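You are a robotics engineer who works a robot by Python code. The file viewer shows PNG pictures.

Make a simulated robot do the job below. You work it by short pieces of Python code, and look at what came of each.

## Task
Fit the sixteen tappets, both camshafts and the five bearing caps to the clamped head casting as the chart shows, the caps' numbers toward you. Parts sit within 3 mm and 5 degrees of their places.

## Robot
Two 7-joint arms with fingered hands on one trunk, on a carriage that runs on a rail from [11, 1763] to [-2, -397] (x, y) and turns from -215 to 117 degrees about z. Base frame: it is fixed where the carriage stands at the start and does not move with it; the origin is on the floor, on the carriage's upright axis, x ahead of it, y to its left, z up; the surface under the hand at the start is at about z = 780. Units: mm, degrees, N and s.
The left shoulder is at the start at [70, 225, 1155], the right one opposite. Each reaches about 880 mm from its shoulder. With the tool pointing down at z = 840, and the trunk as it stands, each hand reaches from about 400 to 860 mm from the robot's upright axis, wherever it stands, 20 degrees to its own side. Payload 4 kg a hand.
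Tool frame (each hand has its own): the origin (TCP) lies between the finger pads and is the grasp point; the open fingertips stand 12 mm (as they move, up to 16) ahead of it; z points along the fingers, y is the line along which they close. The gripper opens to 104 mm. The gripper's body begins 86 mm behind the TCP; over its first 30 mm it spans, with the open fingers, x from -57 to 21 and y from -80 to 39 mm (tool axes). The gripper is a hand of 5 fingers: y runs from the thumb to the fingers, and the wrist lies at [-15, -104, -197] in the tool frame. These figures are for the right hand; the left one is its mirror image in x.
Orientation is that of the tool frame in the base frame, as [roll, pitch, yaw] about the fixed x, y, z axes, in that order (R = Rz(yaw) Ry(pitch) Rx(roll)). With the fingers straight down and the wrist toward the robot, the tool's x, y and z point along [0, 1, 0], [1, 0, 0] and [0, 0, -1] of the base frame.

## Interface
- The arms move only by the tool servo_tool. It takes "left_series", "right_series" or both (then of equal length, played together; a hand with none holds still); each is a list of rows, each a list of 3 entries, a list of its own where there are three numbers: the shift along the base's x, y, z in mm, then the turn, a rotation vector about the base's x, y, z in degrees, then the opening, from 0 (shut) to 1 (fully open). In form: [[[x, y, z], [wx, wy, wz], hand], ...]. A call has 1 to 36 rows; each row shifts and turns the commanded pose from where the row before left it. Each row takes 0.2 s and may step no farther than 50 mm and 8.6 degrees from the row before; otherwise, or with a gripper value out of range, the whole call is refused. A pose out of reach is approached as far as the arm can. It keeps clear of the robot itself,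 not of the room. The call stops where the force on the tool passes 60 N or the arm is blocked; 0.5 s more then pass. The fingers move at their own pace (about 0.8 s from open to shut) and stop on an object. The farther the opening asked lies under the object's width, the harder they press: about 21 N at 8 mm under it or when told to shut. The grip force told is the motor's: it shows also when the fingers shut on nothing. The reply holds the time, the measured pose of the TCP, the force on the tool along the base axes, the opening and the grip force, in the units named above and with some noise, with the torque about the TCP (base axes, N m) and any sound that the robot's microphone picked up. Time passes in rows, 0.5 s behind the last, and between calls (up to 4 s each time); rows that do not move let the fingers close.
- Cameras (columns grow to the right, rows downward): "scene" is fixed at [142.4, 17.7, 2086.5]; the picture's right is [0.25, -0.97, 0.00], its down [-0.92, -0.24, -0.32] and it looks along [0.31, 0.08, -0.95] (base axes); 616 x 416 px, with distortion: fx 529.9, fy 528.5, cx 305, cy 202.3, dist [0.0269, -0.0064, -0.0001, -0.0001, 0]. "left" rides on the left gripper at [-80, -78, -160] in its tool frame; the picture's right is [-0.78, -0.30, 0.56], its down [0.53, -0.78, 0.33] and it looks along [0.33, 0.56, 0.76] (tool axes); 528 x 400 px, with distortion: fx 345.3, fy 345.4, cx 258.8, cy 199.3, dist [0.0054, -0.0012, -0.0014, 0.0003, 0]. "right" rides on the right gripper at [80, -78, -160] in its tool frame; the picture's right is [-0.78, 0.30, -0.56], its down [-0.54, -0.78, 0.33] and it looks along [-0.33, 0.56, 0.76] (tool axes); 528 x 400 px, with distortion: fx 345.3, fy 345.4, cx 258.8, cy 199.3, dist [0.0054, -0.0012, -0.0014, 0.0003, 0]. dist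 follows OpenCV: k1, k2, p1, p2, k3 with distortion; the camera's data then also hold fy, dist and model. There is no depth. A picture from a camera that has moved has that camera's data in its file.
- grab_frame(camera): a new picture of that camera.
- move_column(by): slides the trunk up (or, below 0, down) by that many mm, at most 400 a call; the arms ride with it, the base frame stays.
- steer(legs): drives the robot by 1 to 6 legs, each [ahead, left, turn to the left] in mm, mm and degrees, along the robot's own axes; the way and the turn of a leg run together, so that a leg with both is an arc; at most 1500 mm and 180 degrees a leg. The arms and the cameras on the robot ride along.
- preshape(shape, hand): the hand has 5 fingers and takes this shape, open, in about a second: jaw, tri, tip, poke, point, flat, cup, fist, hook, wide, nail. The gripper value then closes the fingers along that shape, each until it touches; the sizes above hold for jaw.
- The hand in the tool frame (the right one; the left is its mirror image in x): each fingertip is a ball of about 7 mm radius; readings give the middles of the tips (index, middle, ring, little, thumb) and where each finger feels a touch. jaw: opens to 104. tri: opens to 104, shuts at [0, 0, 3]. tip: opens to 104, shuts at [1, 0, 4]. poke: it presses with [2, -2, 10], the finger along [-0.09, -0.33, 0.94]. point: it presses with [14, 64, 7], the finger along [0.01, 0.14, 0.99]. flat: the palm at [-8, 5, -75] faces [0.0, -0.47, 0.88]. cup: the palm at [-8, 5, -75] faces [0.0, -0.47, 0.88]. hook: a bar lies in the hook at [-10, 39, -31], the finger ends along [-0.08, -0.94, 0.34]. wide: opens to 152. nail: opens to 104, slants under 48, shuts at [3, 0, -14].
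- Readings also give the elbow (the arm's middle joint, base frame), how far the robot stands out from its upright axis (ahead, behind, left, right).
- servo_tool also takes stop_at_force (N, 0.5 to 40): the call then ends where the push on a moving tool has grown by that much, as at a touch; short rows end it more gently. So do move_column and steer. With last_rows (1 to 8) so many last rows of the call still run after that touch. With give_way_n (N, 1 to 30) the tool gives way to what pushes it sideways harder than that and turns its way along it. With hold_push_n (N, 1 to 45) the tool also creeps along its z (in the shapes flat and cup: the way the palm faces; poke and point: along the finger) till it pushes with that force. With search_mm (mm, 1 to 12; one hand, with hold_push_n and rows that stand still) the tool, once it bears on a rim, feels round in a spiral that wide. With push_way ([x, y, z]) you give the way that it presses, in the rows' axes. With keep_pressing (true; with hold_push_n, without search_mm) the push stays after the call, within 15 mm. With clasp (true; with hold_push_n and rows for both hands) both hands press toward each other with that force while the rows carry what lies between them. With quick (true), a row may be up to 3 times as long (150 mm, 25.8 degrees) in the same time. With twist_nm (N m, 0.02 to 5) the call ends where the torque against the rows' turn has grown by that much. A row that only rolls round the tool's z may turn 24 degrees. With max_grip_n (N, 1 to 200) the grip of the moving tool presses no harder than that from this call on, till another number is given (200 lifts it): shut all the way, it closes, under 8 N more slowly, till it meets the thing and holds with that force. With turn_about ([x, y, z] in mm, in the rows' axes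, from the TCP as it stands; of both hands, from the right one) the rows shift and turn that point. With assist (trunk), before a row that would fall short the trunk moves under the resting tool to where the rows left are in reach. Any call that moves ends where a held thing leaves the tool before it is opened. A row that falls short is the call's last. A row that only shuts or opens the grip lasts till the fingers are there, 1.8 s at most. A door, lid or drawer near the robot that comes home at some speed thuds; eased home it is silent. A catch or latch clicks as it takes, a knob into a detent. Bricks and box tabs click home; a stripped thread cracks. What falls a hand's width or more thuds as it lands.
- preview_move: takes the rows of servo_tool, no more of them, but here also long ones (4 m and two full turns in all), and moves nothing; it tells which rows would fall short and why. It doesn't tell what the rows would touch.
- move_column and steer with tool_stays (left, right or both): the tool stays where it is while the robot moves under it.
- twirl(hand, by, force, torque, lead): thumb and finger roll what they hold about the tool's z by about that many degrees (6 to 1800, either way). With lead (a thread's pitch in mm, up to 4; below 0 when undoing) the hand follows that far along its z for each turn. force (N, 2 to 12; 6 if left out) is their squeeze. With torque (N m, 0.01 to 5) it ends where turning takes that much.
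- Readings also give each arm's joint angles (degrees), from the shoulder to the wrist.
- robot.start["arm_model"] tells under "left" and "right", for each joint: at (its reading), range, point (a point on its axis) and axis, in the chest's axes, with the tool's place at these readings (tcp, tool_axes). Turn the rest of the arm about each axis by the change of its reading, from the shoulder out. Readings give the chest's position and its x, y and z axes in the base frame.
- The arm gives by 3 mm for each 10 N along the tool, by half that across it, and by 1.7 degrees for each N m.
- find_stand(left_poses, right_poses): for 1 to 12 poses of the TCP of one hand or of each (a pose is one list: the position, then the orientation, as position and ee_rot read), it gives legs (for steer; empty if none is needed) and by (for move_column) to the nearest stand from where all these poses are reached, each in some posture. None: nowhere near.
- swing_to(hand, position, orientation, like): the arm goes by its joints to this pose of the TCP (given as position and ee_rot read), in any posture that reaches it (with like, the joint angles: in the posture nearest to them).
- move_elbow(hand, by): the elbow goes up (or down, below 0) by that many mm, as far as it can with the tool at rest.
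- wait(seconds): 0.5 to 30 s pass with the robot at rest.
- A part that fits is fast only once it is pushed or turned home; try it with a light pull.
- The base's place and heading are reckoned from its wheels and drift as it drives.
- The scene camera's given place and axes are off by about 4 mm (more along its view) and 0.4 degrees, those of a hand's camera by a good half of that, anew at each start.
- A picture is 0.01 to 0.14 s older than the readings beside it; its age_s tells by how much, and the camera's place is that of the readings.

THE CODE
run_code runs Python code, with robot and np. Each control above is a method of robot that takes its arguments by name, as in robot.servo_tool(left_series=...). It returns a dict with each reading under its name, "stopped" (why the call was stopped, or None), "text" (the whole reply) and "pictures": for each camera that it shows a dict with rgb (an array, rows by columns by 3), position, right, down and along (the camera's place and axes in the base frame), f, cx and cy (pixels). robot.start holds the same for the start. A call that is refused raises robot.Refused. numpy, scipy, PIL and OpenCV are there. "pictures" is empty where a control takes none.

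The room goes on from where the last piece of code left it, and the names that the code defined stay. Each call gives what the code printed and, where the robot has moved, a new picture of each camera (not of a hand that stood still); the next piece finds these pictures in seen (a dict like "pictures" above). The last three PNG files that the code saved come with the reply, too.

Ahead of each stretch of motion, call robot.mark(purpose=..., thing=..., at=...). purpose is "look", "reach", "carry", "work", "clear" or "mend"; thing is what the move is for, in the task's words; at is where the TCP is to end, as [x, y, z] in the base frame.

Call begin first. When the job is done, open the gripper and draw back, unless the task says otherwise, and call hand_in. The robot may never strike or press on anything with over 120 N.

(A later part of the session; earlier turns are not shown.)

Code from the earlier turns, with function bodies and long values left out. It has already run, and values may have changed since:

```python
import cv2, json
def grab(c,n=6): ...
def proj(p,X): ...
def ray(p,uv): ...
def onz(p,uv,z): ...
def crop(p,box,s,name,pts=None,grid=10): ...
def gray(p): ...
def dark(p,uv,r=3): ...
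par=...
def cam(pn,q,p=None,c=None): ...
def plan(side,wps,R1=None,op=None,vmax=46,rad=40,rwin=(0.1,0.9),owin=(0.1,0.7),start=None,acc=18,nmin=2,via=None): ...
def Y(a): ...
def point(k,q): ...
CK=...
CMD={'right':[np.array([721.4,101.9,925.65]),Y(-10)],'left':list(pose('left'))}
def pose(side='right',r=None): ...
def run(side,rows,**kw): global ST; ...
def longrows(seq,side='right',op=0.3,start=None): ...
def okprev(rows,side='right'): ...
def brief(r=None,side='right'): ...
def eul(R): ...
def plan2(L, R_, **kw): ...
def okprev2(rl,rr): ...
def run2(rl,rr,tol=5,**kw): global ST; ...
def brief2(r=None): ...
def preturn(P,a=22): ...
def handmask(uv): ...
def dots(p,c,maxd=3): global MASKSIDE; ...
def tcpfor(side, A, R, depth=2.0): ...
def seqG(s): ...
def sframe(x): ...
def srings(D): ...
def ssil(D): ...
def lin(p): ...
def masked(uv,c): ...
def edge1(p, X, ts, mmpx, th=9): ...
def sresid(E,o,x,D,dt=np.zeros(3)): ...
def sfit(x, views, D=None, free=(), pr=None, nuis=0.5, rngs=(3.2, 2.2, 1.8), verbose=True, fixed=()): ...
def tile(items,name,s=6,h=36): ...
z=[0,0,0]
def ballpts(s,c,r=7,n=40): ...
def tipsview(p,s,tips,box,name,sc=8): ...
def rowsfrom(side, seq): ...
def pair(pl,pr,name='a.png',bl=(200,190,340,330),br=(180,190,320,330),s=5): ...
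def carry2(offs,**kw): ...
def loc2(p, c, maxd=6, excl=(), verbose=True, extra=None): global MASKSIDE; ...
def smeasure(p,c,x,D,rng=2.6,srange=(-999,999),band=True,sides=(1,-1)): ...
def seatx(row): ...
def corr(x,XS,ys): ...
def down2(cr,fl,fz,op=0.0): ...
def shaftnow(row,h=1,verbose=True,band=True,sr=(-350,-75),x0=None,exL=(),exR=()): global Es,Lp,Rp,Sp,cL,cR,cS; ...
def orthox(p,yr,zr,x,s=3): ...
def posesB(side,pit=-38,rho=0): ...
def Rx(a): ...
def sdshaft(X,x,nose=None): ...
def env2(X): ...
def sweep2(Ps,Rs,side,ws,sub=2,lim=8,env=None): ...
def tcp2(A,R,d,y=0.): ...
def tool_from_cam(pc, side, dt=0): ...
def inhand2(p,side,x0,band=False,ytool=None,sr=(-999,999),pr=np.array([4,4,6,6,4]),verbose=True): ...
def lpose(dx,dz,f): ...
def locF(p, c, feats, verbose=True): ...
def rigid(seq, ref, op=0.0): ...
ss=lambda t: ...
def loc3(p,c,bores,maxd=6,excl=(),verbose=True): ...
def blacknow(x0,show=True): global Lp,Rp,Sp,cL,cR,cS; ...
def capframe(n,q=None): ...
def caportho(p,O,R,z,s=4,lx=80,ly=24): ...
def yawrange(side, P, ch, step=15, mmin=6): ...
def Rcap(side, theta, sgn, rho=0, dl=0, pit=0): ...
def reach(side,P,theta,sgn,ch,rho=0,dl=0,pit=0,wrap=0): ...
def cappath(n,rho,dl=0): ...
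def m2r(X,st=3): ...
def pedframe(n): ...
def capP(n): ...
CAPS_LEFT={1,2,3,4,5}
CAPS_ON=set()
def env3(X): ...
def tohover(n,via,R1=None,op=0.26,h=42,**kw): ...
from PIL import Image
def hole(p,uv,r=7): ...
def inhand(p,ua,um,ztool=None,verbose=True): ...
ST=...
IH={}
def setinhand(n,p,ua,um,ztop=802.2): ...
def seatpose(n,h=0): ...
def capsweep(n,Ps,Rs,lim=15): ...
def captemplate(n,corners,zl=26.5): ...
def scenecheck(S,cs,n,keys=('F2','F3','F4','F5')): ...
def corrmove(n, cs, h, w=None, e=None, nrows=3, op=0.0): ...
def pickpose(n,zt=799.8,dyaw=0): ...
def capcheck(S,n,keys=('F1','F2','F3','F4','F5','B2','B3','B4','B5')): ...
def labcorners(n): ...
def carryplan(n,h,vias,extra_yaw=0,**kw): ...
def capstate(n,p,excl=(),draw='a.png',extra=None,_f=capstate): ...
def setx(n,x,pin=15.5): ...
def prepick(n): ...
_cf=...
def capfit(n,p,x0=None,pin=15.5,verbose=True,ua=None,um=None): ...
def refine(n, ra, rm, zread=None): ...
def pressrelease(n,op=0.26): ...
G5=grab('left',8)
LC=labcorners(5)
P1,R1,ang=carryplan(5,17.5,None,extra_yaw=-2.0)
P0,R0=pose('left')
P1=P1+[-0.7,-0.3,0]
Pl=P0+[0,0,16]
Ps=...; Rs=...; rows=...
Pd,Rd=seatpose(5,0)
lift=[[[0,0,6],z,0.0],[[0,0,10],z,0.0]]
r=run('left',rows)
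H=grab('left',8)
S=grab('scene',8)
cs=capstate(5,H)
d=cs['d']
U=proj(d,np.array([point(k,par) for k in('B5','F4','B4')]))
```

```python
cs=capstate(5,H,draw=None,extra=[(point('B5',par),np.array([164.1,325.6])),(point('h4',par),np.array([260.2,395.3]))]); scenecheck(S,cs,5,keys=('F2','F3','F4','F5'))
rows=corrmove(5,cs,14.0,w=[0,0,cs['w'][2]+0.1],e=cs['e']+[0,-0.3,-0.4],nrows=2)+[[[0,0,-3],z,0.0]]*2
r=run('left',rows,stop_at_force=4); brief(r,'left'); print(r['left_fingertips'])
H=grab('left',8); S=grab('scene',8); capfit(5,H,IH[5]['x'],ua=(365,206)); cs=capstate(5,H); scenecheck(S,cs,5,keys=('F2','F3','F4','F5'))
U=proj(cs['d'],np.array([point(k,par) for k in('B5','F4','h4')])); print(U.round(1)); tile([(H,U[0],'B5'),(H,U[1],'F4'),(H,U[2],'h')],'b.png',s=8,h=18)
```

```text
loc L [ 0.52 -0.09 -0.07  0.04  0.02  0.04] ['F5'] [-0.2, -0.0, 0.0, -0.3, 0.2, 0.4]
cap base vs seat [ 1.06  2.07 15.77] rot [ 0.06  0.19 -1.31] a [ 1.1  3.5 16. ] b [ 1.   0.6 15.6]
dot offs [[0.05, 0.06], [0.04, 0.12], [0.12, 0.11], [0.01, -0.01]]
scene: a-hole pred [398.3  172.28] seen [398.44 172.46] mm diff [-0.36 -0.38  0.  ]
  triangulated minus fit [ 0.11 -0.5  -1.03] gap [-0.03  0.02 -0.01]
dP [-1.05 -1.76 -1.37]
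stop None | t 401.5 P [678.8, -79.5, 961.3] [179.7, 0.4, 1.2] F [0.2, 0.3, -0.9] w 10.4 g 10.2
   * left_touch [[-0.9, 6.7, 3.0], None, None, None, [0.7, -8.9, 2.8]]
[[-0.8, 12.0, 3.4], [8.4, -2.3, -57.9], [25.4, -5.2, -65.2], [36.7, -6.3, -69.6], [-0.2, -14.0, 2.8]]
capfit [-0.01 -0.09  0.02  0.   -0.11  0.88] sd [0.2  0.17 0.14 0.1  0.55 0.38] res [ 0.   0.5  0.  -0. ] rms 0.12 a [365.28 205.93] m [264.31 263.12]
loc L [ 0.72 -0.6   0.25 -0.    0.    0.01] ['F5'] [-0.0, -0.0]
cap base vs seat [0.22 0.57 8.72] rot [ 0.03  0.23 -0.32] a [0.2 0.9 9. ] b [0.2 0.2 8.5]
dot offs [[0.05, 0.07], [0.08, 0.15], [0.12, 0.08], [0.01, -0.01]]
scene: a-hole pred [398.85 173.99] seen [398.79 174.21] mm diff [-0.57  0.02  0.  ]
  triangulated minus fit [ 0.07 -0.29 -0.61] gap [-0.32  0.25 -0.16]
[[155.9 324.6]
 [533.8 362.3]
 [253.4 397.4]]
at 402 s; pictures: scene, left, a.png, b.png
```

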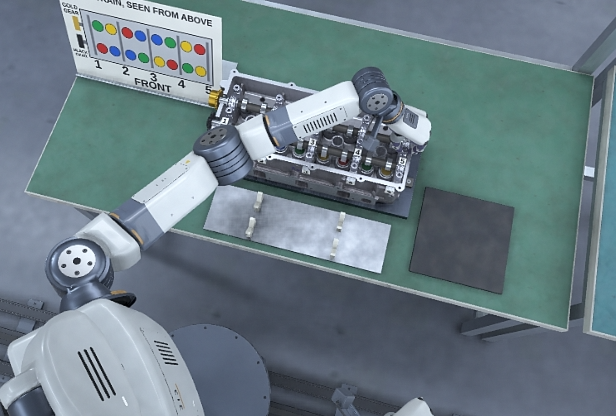

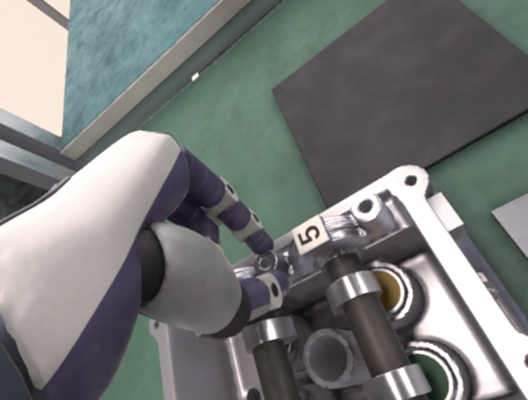

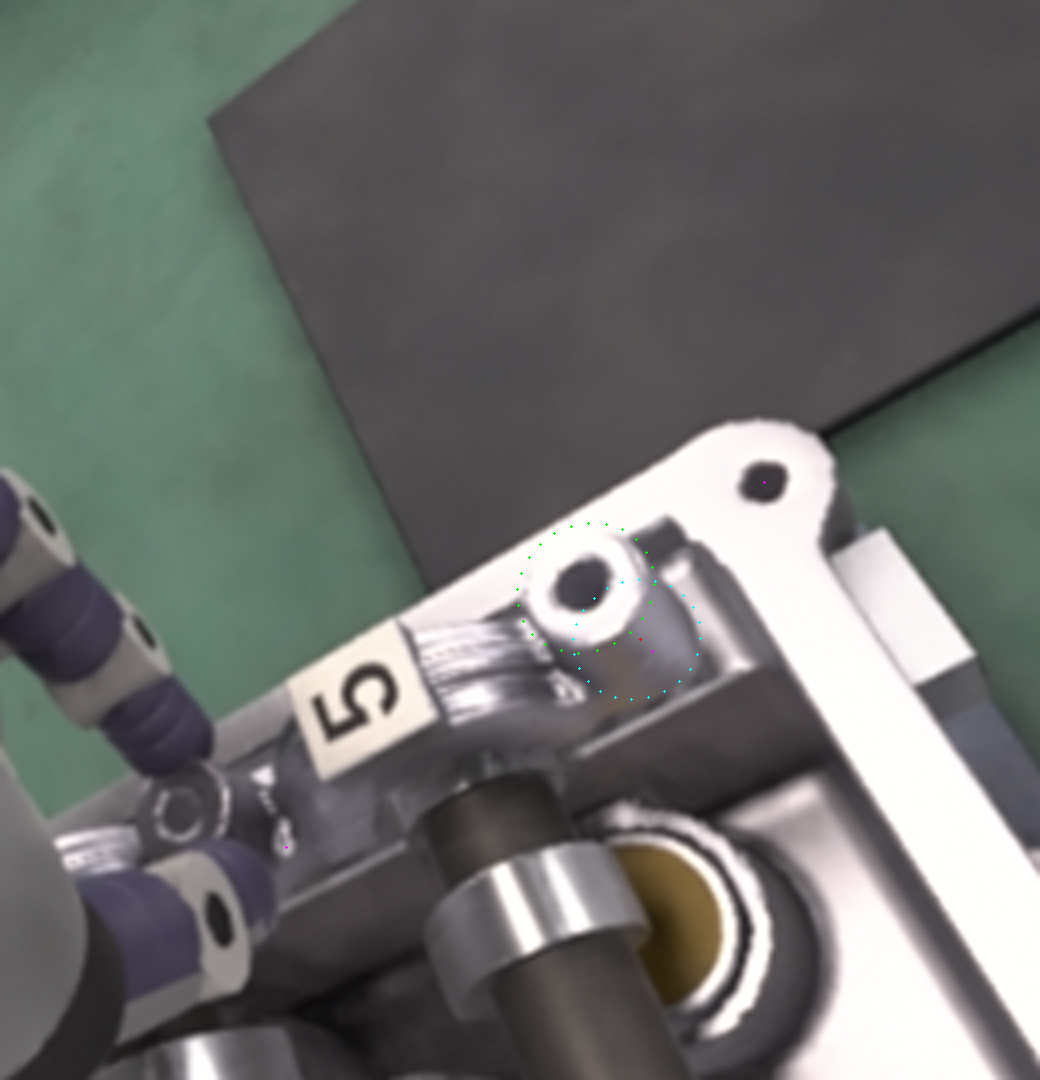

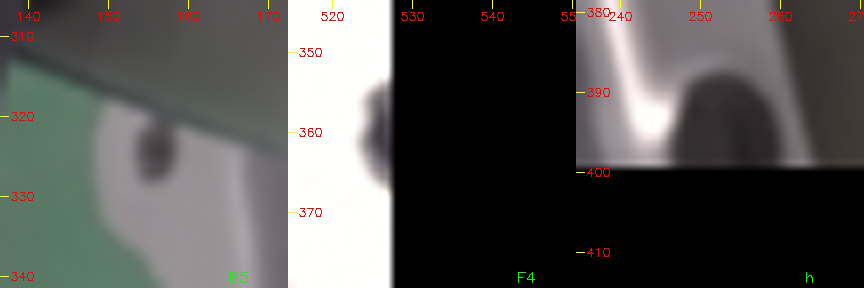

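```python
rows=[[[-0.1,-0.4,-1.0],[0,0,0.25],0.0]]+[[[0,0,-1.7],z,0.0]]*7
Pprev=cs['Pt'].copy(); Cxy=CMD['left'][0][:2]+[-0.1,-0.4]
r=run('left',rows,stop_at_force=4); brief(r,'left'); print(r['left_fingertips'],r['left_ft_torque']); CMD['left'][0][:2]=Cxy
H=grab('left',8); S=grab('scene',8); capfit(5,H,IH[5]['x'],ua=(365,206)); cs=capstate(5,H); scenecheck(S,cs,5,keys=('F2','F3','F4','F5')); print(cs['Pt']-Pprev)
U=proj(cs['d'],np.array([point(k,par) for k in('B5','F4','h4')])); print(U.round(1)); tile([(H,U[0],'B5'),(H,U[1],'F4'),(H,U[2],'h')],'b.png',s=8,h=18)
```

```text
resync [0.7 0.3 5.5]
stop stopped in row 8 (left hand): the force on the tool changed by as much as was asked; the commanded pose now lies on the row's line, as far along as the tool got | t 403.6 P [678.5, -79.9, 955.0] [179.7, 0.4, 1.7] F [0.8, -0.2, 0.1] w 9.1 g 10.3
   * left_touch [[-1.7, 8.0, 5.0], None, None, None, [-2.4, -9.2, 3.1]]
   * stopped in row 8 (left hand) the force on the tool changed by as much as was asked; the commanded pose now lies on the row's line, as far along as the tool got
[[-2.3, 11.4, 3.5], [8.0, -1.3, -58.6], [24.9, -3.8, -66.6], [36.7, -6.3, -69.6], [-1.8, -14.7, 2.6]] [-0.04, -0.02, -0.02]
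capfit [-0.68 -0.59  0.12 -0.03 -1.62  0.91] sd [0.2  0.17 0.14 0.1  0.56 0.38] res [-0.3  2.2 -0.  -0. ] rms 0.13 a [368.46 206.29] m [267.57 263.33]
loc L [-0.08 -0.87  0.37 -0.    0.01  0.01] ['F5'] [-0.0, -0.0]
cap base vs seat [-0.62 -0.09  1.31] rot [ 0.02 -1.28  0.25] a [-0.6 -0.4 -0.1] b [-0.6  0.2  2.7]
dot offs [[0.05, 0.07], [0.06, 0.09], [0.1, 0.09], [0.01, -0.01]]
scene: a-hole pred [398.61 176.11] seen [398.46 175.97] mm diff [ 0.25  0.39 -0.  ]
  triangulated minus fit [-0.11  0.45  0.96] gap [-0.03  0.02 -0.01]
[-0.55235812 -1.1383548  -7.30325893]
[[147.4 324.3]
 [534.7 369.6]
 [246.7 399.2]]
at 404 s; pictures: scene, left, a.png, b.png
```

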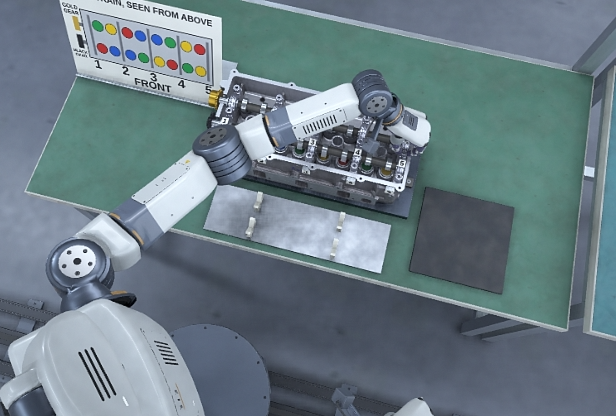

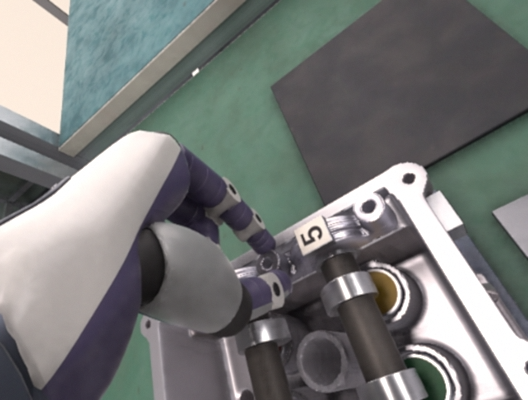

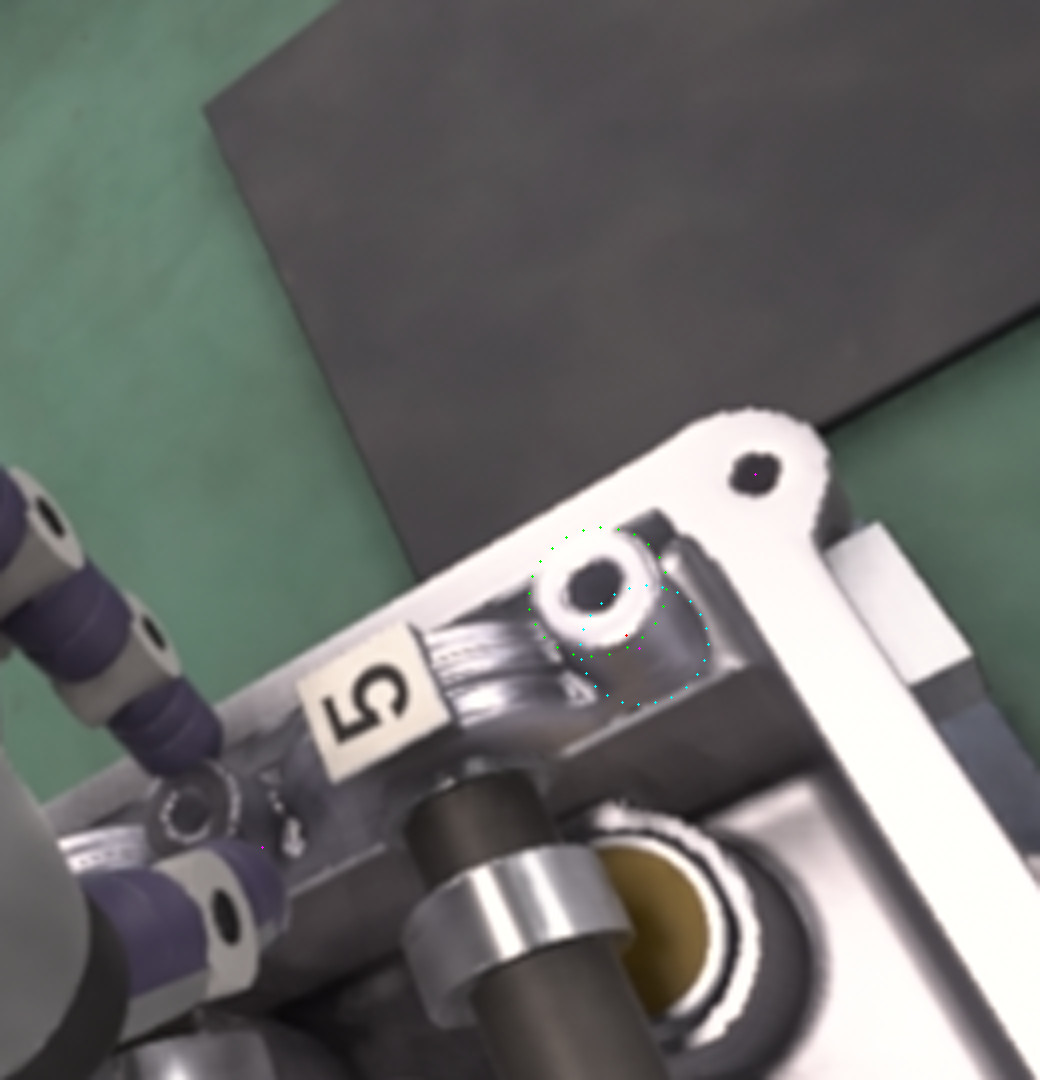

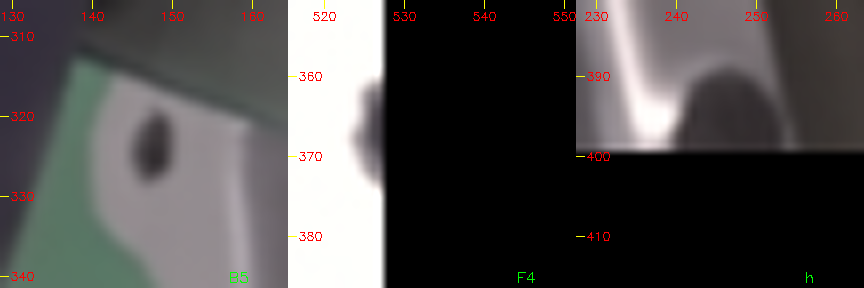

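```python
exec(_cf.replace('def capfit','def capfit2').replace('(U[1]-m)/1.,','(U[1]-m)/(1. if um is not None else 50.),').replace('x[:3]/[.3,.25,.15]','(x[:3]-[-1.5,-0.6,0])/[.4,.3,.25]').replace('x[4]/1.,','x[4]/4.,'))
capfit2(5,H,IH[5]['x'],ua=(368,206)); cs=capstate(5,H,draw=None,extra=[(point('B5',par),np.array([147.5,323.9]))]); scenecheck(S,cs,5,keys=('F2','F3','F4','F5'))
print(ST['text'][:900])
```

```text
capfit [-1.35 -0.93  0.1  -0.01  0.21  0.52] sd [0.28 0.19 0.23 0.1  0.77 0.45] res [ 0.4  0.7 -0.   0. ] rms 0.13 a [368.46 206.29] m [267.57 263.33]
loc L [-0.07 -0.7   0.49 -0.    0.02  0.05] ['F5'] [-0.0, -0.1, 0.0, 0.1]
cap base vs seat [-1.79  0.4   1.47] rot [ 0.04  0.56 -0.1 ] a [-1.8  0.5  2.1] b [-1.8  0.3  0.9]
dot offs [[0.05, 0.07], [0.06, 0.09], [0.1, 0.09], [0.01, -0.01]]
scene: a-hole pred [398.35 175.87] seen [398.46 175.97] mm diff [-0.17 -0.29  0.  ]
  triangulated minus fit [ 0.08 -0.32 -0.68] gap [ 0.03 -0.02  0.01]
time: 403.6
left_position: [678.5, -79.9, 955.0]
left_ee_rot: [179.7, 0.4, 1.7]
left_contact_force: [0.8, -0.2, 0.1]
left_ft_torque: [-0.04, -0.02, -0.02]
left_grip_width: 9.1
left_grasp_force: 10.3
left_shape: tip
left_fingertips: [[-2.3, 11.4, 3.5], [8.0, -1.3, -58.6], [24.9, -3.8, -66.6], [36.7, -6.3, -69.6], [-1.8, -14.7, 2.6]]
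left_touch: [[-1.7, 8.0, 5.0], -, -, -, [-2.4, -9.2, 3.1]]
left_joint angles: [74.8, 22.4, -48.8, 42.0, 73.0, -69.0, -31.6]
left_elbow: [510.6, 284.0, 1097.6]
right_position: [121.7, -161.5, 1038.5]
right_ee_rot: [-179.9, 0.1, 42.8]
right_contact_force: [-0.6, -0.2, 1.2]
right_ft_torque: [-0.03, 0.0, 0.03]
right_grip_width: 31.0
right_grasp_force: 0.1
right_shape: tip
right_fingertips: [[0.0, 21.8, 4.0], [-9.3, -4.4, -46.9], [-25.1, -7.0, -55.1], [-36.2, -7.4, -61.8], [0.1, -22.0, 2.7]]
right_joint angles: [114.9, 72.0, -102.7, 135.7, -110.3, 76.0, -113.7]
rig
at 404 s; pictures: none, as the robot has not moved
```

```python
P0,R0=pose('left')
robot.mark(purpose='clear',thing='bearing cap 5',at=(P0+[0,0,6]).round(1).tolist())
r=run('left',[[[0,0,0.3],z,0.12],[[0,0,0.7],z,0.2],[[0,0,2],z,0.24],[[0,0,3],z,0.24]]); brief(r,'left'); print(r['left_fingertips'])
H5=grab('left',8); S=grab('scene',8); H5['g']=gray(H5)
d,_,_,D=loc2(H5,'L',6,('P4','P5'))
def holes(n,d,p,xs=(-63.1,0),rs=(8,5)):
    Op,Rp=pedframe(n); out=[]
    for x,rr in zip(xs,rs):
        X=Op+Rp@[x,0,21.7]; u=proj(d,X[None])[0]; ua=dark(p,dark(p,u,rr),rr); out.append((u,ua,(onz(d,ua[None],X[2])[0]-X)[:2]))
        print(n,x,'pred',u.round(1),'seen',ua.round(1),'off at seat height',out[-1][2].round(2))
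    return out
o=holes(5,d,H5)
sc=cam(None,par,S,'S'); S['g']=gray(S); off=np.array([0.06,0.08]); Op,Rp=pedframe(5); X=Op+Rp@[-63.1,0,21.7]
us=dark(S,dark(S,proj(sc,X[None])[0]+off,2),2)-off
def tri2(c1,u1,c2,u2):
    r1=ray(c1,u1[None])[0]; r2=ray(c2,u2[None])[0]; t=np.linalg.lstsq(np.c_[r1,-r2],c2['position']-c1['position'],rcond=None)[0]; return c1['position']+t[0]*r1, c2['position']+t[1]*r2
X1,X2=tri2(d,o[0][1],sc,us); print((X1-X).round(2),(X2-X).round(2))
Image.fromarray(cv2.resize(H5['rgb'][130:400,200:460],None,fx=4,fy=4,interpolation=cv2.INTER_CUBIC)).save('a.png')
```

```text
stop None | t 405.3 P [678.8, -79.6, 959.4] [179.7, 0.4, 1.7] F [0.3, 0.2, -0.4] w 23.4 g 0.1
[[-1.4, 20.2, 3.9], [8.9, -4.7, -48.5], [26.2, -6.3, -56.4], [35.5, -8.6, -61.9], [0.4, -19.5, 3.0]]
loc L [ 0.53 -0.45  0.19 -0.    0.    0.01] ['F5'] [-0.0, -0.0]
5 -63.1 pred [370.9 210.8] seen [373.  209.8] off at seat height [-1.13  0.08]
5 0 pred [271.7 264.8] seen [274.3 264.9] off at seat height [-1.51  0.81]
[-1.22  0.48  0.88] [-1.36  0.6   0.81]
at 405 s; pictures: scene, left, a.png
```

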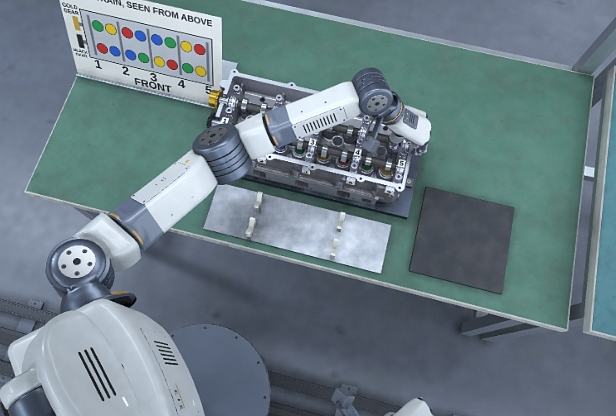

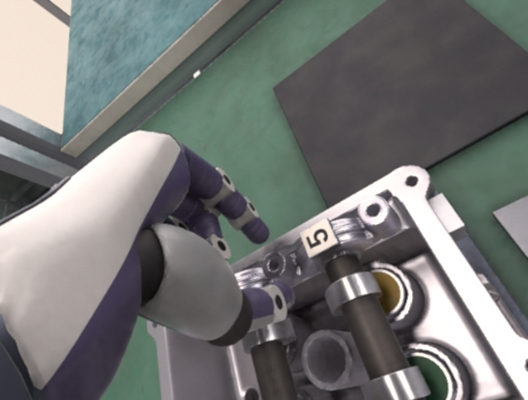

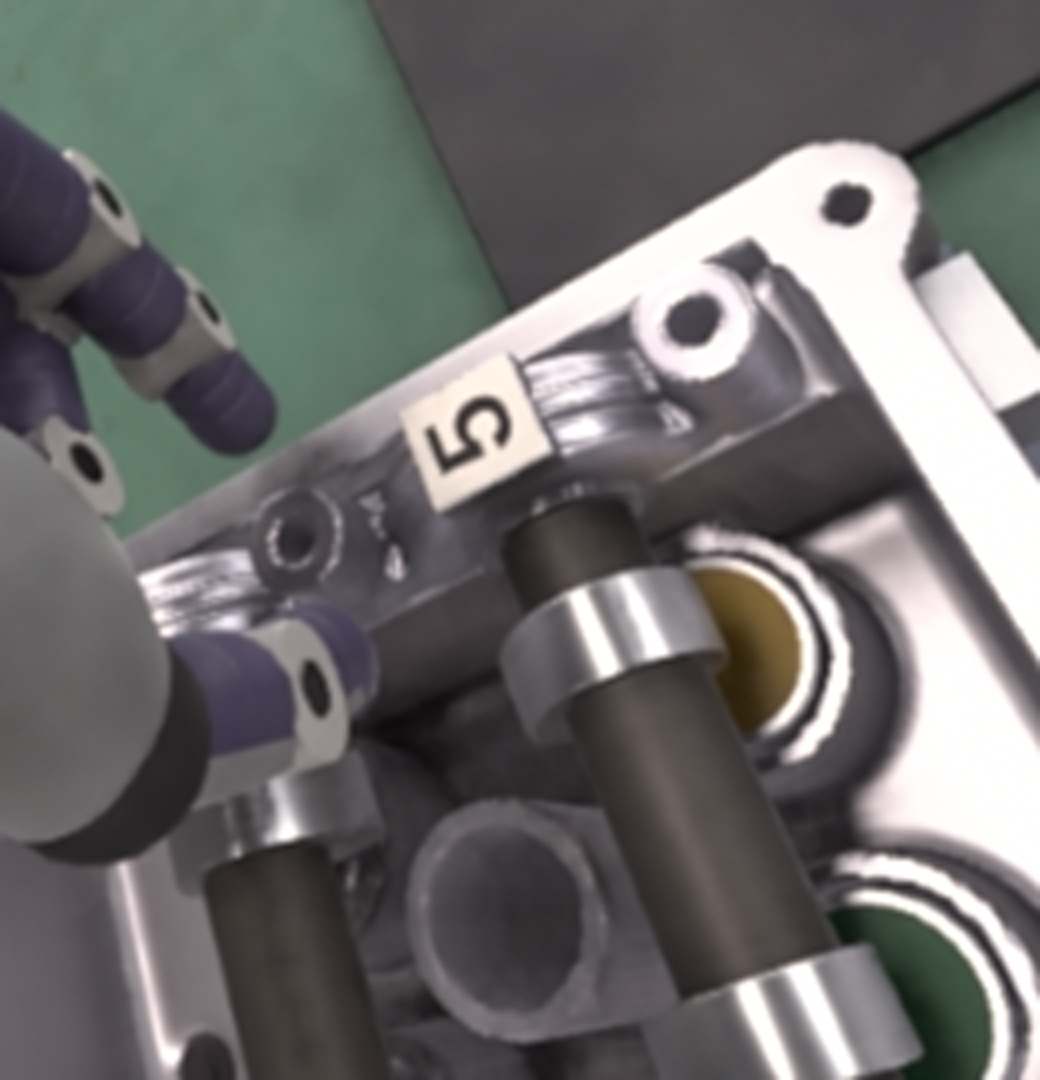

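```python
P0,R0=pose('left')
robot.mark(purpose='work',thing='bearing cap 5',at=(P0+[-0.5,0,2]).round(1).tolist())
r=run('left',[[[0,0,6],z,0.24],[[-0.5,0,3.5],z,0.15],[z,z,0.02]]); brief(r,'left'); print(r['left_fingertips'])
Cxy=CMD['left'][0][:2].copy()
r=run('left',[[[0,0,-2],z,0.02]]*6,stop_at_force=6); brief(r,'left'); print(r['left_fingertips']); CMD['left'][0][:2]=Cxy
H5b=grab('left',8); S=grab('scene',8); H5b['g']=gray(H5b)
d,_,_,D=loc2(H5b,'L',6,('P4','P5')); o=holes(5,d,H5b,xs=(-63.1,),rs=(8,))
sc=cam(None,par,S,'S'); S['g']=gray(S); us=dark(S,dark(S,proj(sc,X[None])[0]+off,2),2)-off
X1,X2=tri2(d,o[0][1],sc,us); print((X1-X).round(2),(X2-X).round(2)); print('tool',tool_from_cam(d,'left')[0].round(1))
```

```text
stop None | t 407.1 P [678.2, -78.8, 969.3] [179.7, 0.3, 1.7] F [0.9, -0.3, 0.0] w 0.1 g 0.0
[[-1.1, 8.0, 4.4], [8.6, -3.7, -46.7], [24.8, -6.8, -54.9], [36.1, -8.1, -61.7], [0.2, -7.6, 2.9]]
  resync [0.2 0.8 5. ]
stop stopped in row 6 (left hand): the force on the tool changed by as much as was asked; the commanded pose now lies on the row's line, as far along as the tool got | t 409.1 P [677.5, -79.4, 963.5] [179.7, 0.3, 1.7] F [-0.5, -1.3, 3.0] w 2.0 g 0.0
   * left_touch [[-1.2, 7.3, 10.3], None, None, None, [-0.1, -8.5, 10.1]]
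   * stopped in row 6 (left hand) the force on the tool changed by as much as was asked; the commanded pose now lies on the row's line, as far along as the tool got
[[-1.1, 8.0, 4.4], [8.6, -3.7, -46.7], [24.8, -6.8, -54.9], [36.4, -8.3, -60.6], [0.2, -8.6, 2.8]]
loc L [-0.14 -1.34  0.46 -0.    0.01  0.01] ['F5'] [-0.0, -0.1]
5 -63.1 pred [370.8 213.1] seen [372.6 212.2] off at seat height [-1.03  0.07]
[-1.12  0.43  0.8 ] [-1.24  0.53  0.74]
tool [678.5 -79.7 962.8]
at 409 s; pictures: scene, left
```

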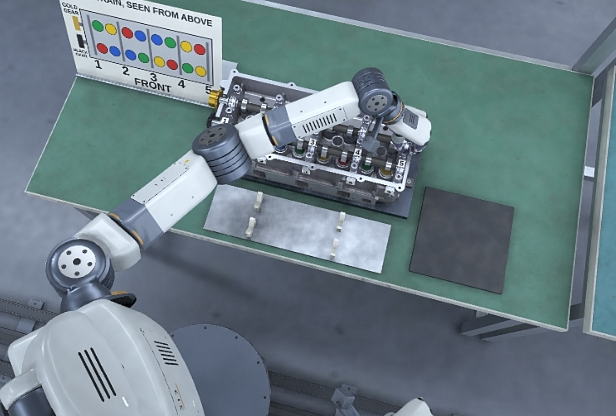

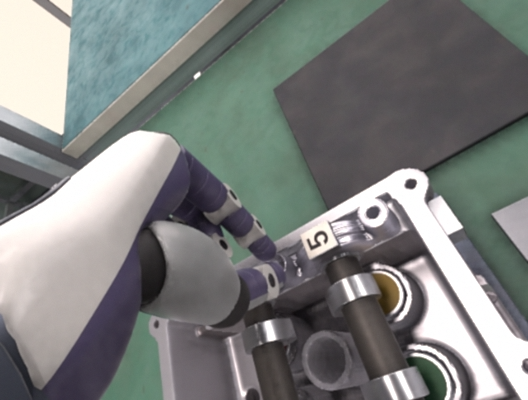

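```python
CAPS_ON.add(5)
P0,R0=pose('left'); Pe=np.array([500,470,1070.])
rows,Ps,Rs=plan('left',[P0+[0,0,80],Pe],Y(-90),0.7,vmax=46,rad=50,acc=14,owin=(0.1,0.7))
print(len(rows),sweep2(Ps,Rs,'left',[2]+[r_[2]*107 for r_ in rows],env=env3,lim=20))
if okprev(rows,'left'):
    robot.mark(purpose='clear',thing='bearing cap 5',at=Pe.tolist())
    r=run('left',rows); brief(r,'left')
    SF=grab('scene',16); LF=grab('left',12)
    for n in range(1,6): capcheck(SF,n,keys=('F2','F3','F4','F5','B2','B3','B4','B5'))
    crop(SF,(190,60,440,220),5,'a.png',grid=0)
    Image.fromarray(cv2.resize(LF['rgb'],None,fx=2,fy=2,interpolation=cv2.INTER_CUBIC)).save('b.png')
```

```text
17 {'right': (15.5, 0), 'cap5': (4.9, 0)}
stop None | t 413.1 P [501.9, 470.8, 1069.0] [179.8, 0.0, -0.5] F [-0.7, 0.3, -0.3] w 70.6 g 0.1
cap 1 holes off (x,y) a/m/b [[0.6, -0.7], [0.6, -0.2], [0.4, -0.8]]
cap 2 holes off (x,y) a/m/b [[0.7, -0.6], [0.9, -0.9], [0.2, 0.1]]
cap 3 holes off (x,y) a/m/b [[-0.8, 0.7], [-0.6, 0.7], [-1.1, 0.6]]
cap 4 holes off (x,y) a/m/b [[0.2, 0.7], [0.3, 0.2], [-0.2, -1.1]]
cap 5 holes off (x,y) a/m/b [[-0.9, 0.4], [-1.4, 0.7], [-1.6, 0.9]]
at 413 s; pictures: scene, left, a.png, b.png
```

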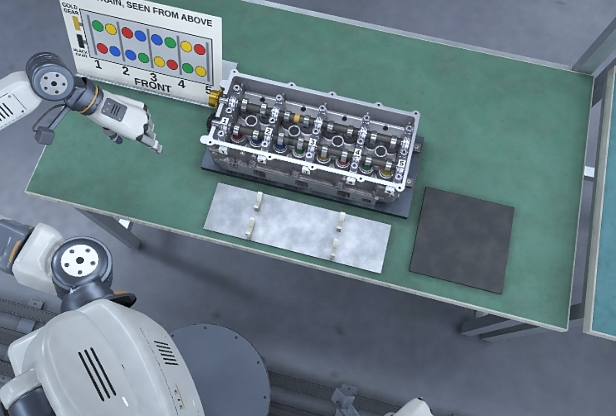

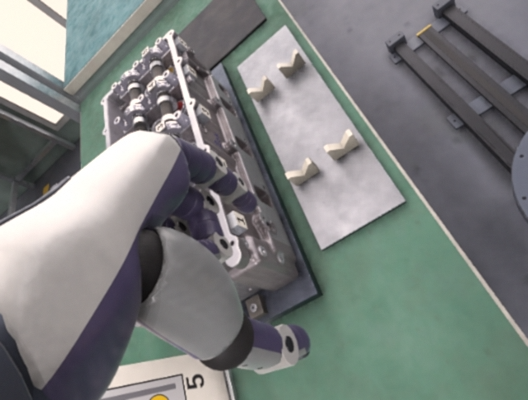

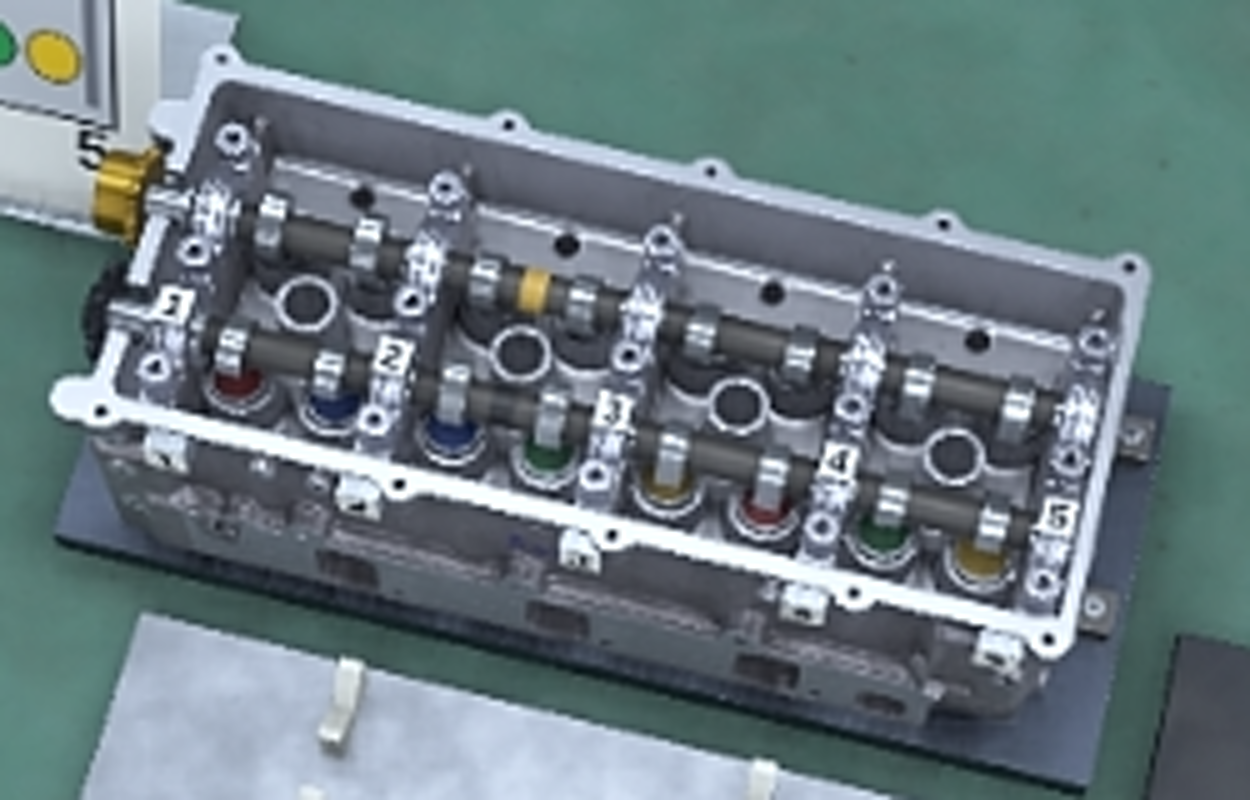

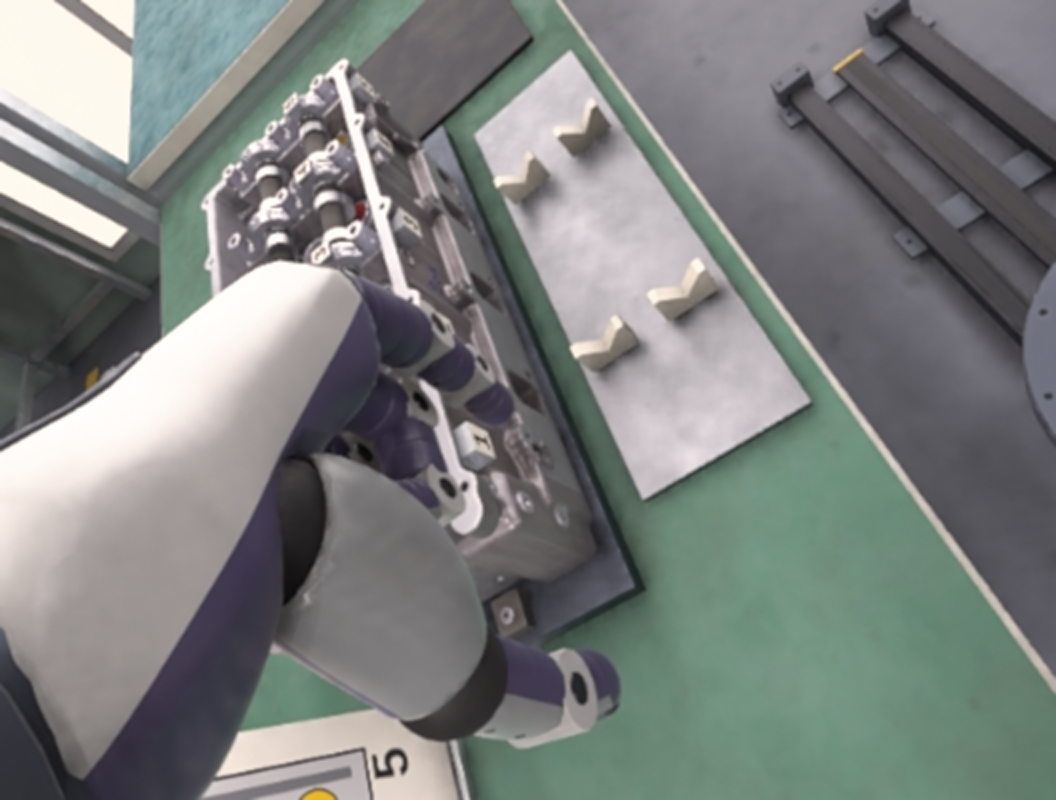

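```python
crop(SF,(55,0,235,115),6,'a.png',grid=0)
S0=robot.start['pictures']['scene']['rgb']
Image.fromarray(cv2.resize(np.concatenate([S0,SF['rgb']],0),None,fx=1.5,fy=1.5,interpolation=cv2.INTER_CUBIC)).save('b.png')
print(ST['text'])
```

```text
time: 413.1
left_position: [501.9, 470.8, 1069.0]
left_ee_rot: [179.8, 0.0, -0.5]
left_contact_force: [-0.7, 0.3, -0.3]
left_ft_torque: [0.01, -0.02, 0.0]
left_grip_width: 70.6
left_grasp_force: 0.1
left_shape: tip
left_fingertips: [[-0.7, 42.5, 4.0], [9.6, -3.7, -47.2], [24.8, -6.8, -54.9], [35.7, -7.7, -61.8], [0.5, -43.0, 3.0]]
left_joint angles: [70.0, 135.1, -65.3, 124.1, 137.8, -67.9, -56.8]
left_elbow: [260.2, 766.1, 1257.3]
right_position: [121.0, -163.6, 1040.8]
right_ee_rot: [-179.9, 0.1, 42.8]
right_contact_force: [-0.1, 0.1, -0.6]
right_ft_torque: [0.01, -0.03, 0.0]
right_grip_width: 31.0
right_grasp_force: 0.0
right_shape: tip
right_fingertips: [[0.0, 21.8, 4.0], [-9.3, -4.4, -46.9], [-25.1, -7.0, -55.1], [-36.2, -7.4, -61.8], [0.1, -22.0, 2.7]]
right_joint angles: [114.9, 72.0, -102.7, 135.7, -110.3, 76.0, -113.7]
right_elbow: [-273.4, -162.7, 1219.9]
left joints allow a turn about the tool's z of: [150.0, -60.0]
trunk travel left (down, up): [-666.0, 274.0]
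robot x, y, heading: [2.2, 336.7, -47.2]
stands out: [787.0, 1292.0, 1210.0, 742.0]
chest position: [1.8, 339.0, 1170.8]
chest axes: [[0.675, -0.7379, -0.0001], [0.7379, 0.675, 0.0001], [0.0, -0.0001, 1.0]]
at 413 s; pictures: a.png, b.png
```

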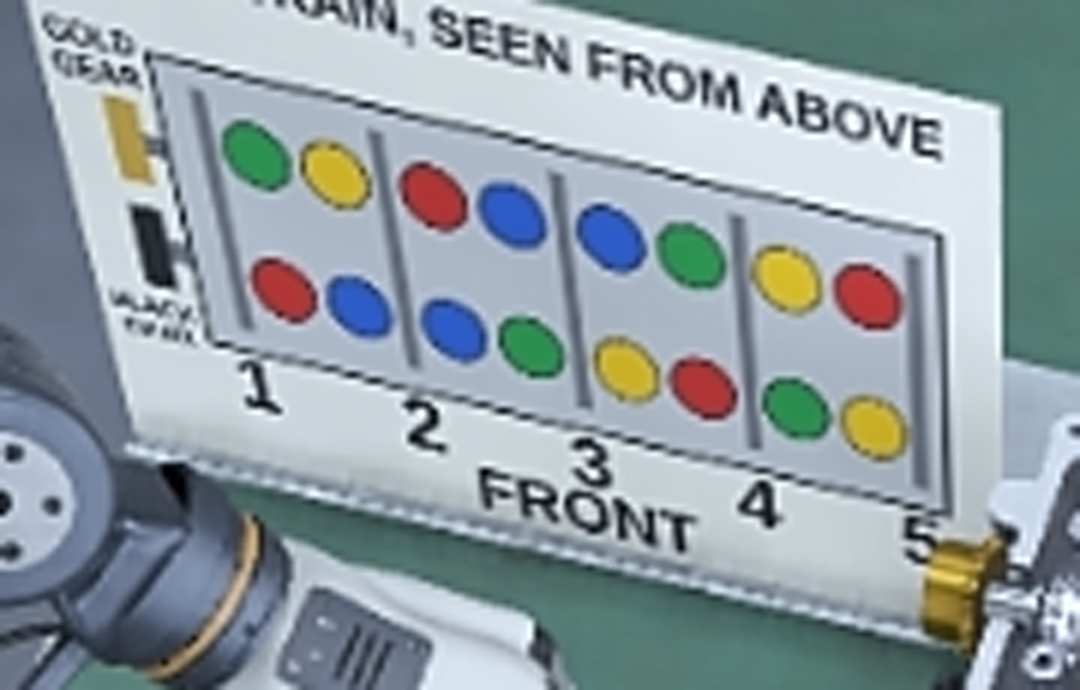

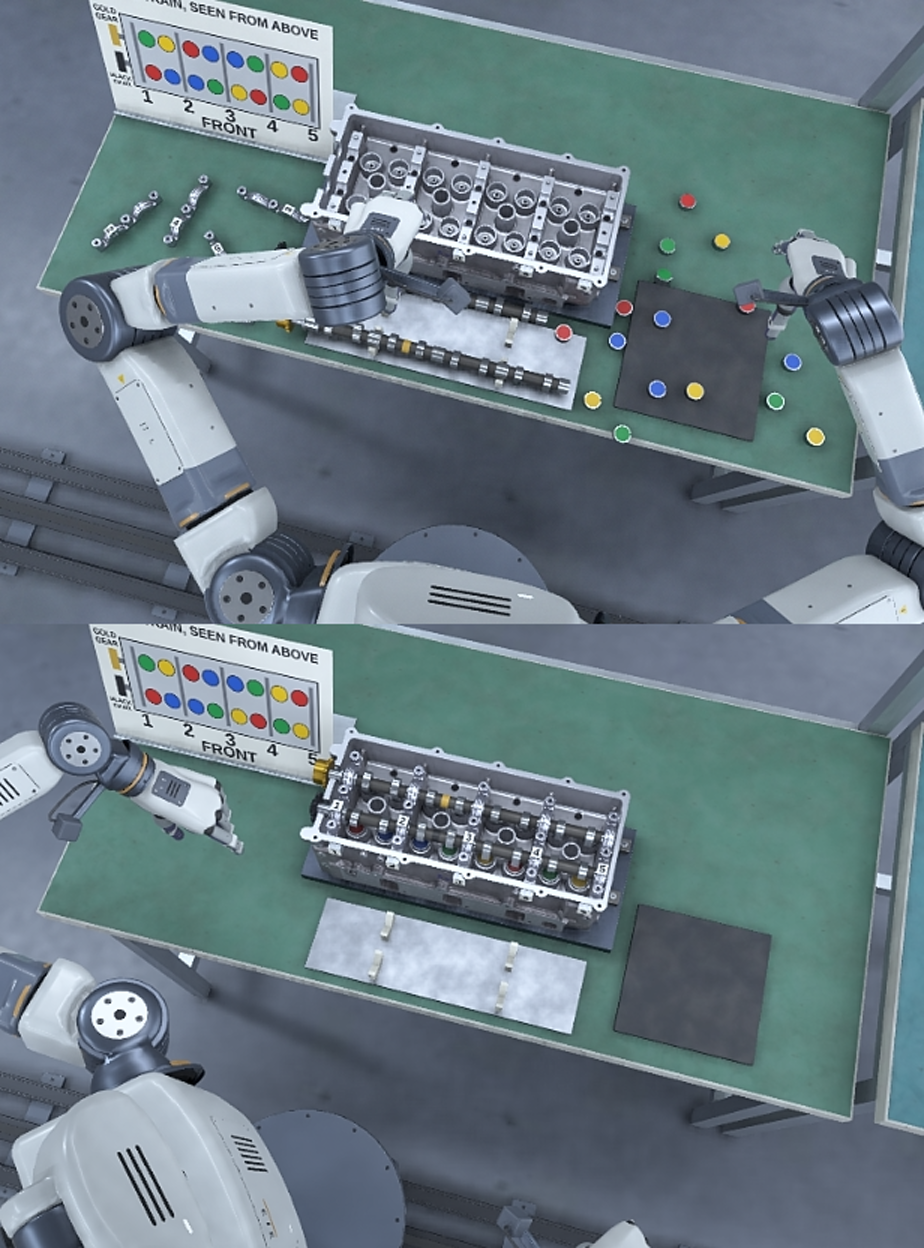

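Request:
hand_in()

```text
Handed in.
```

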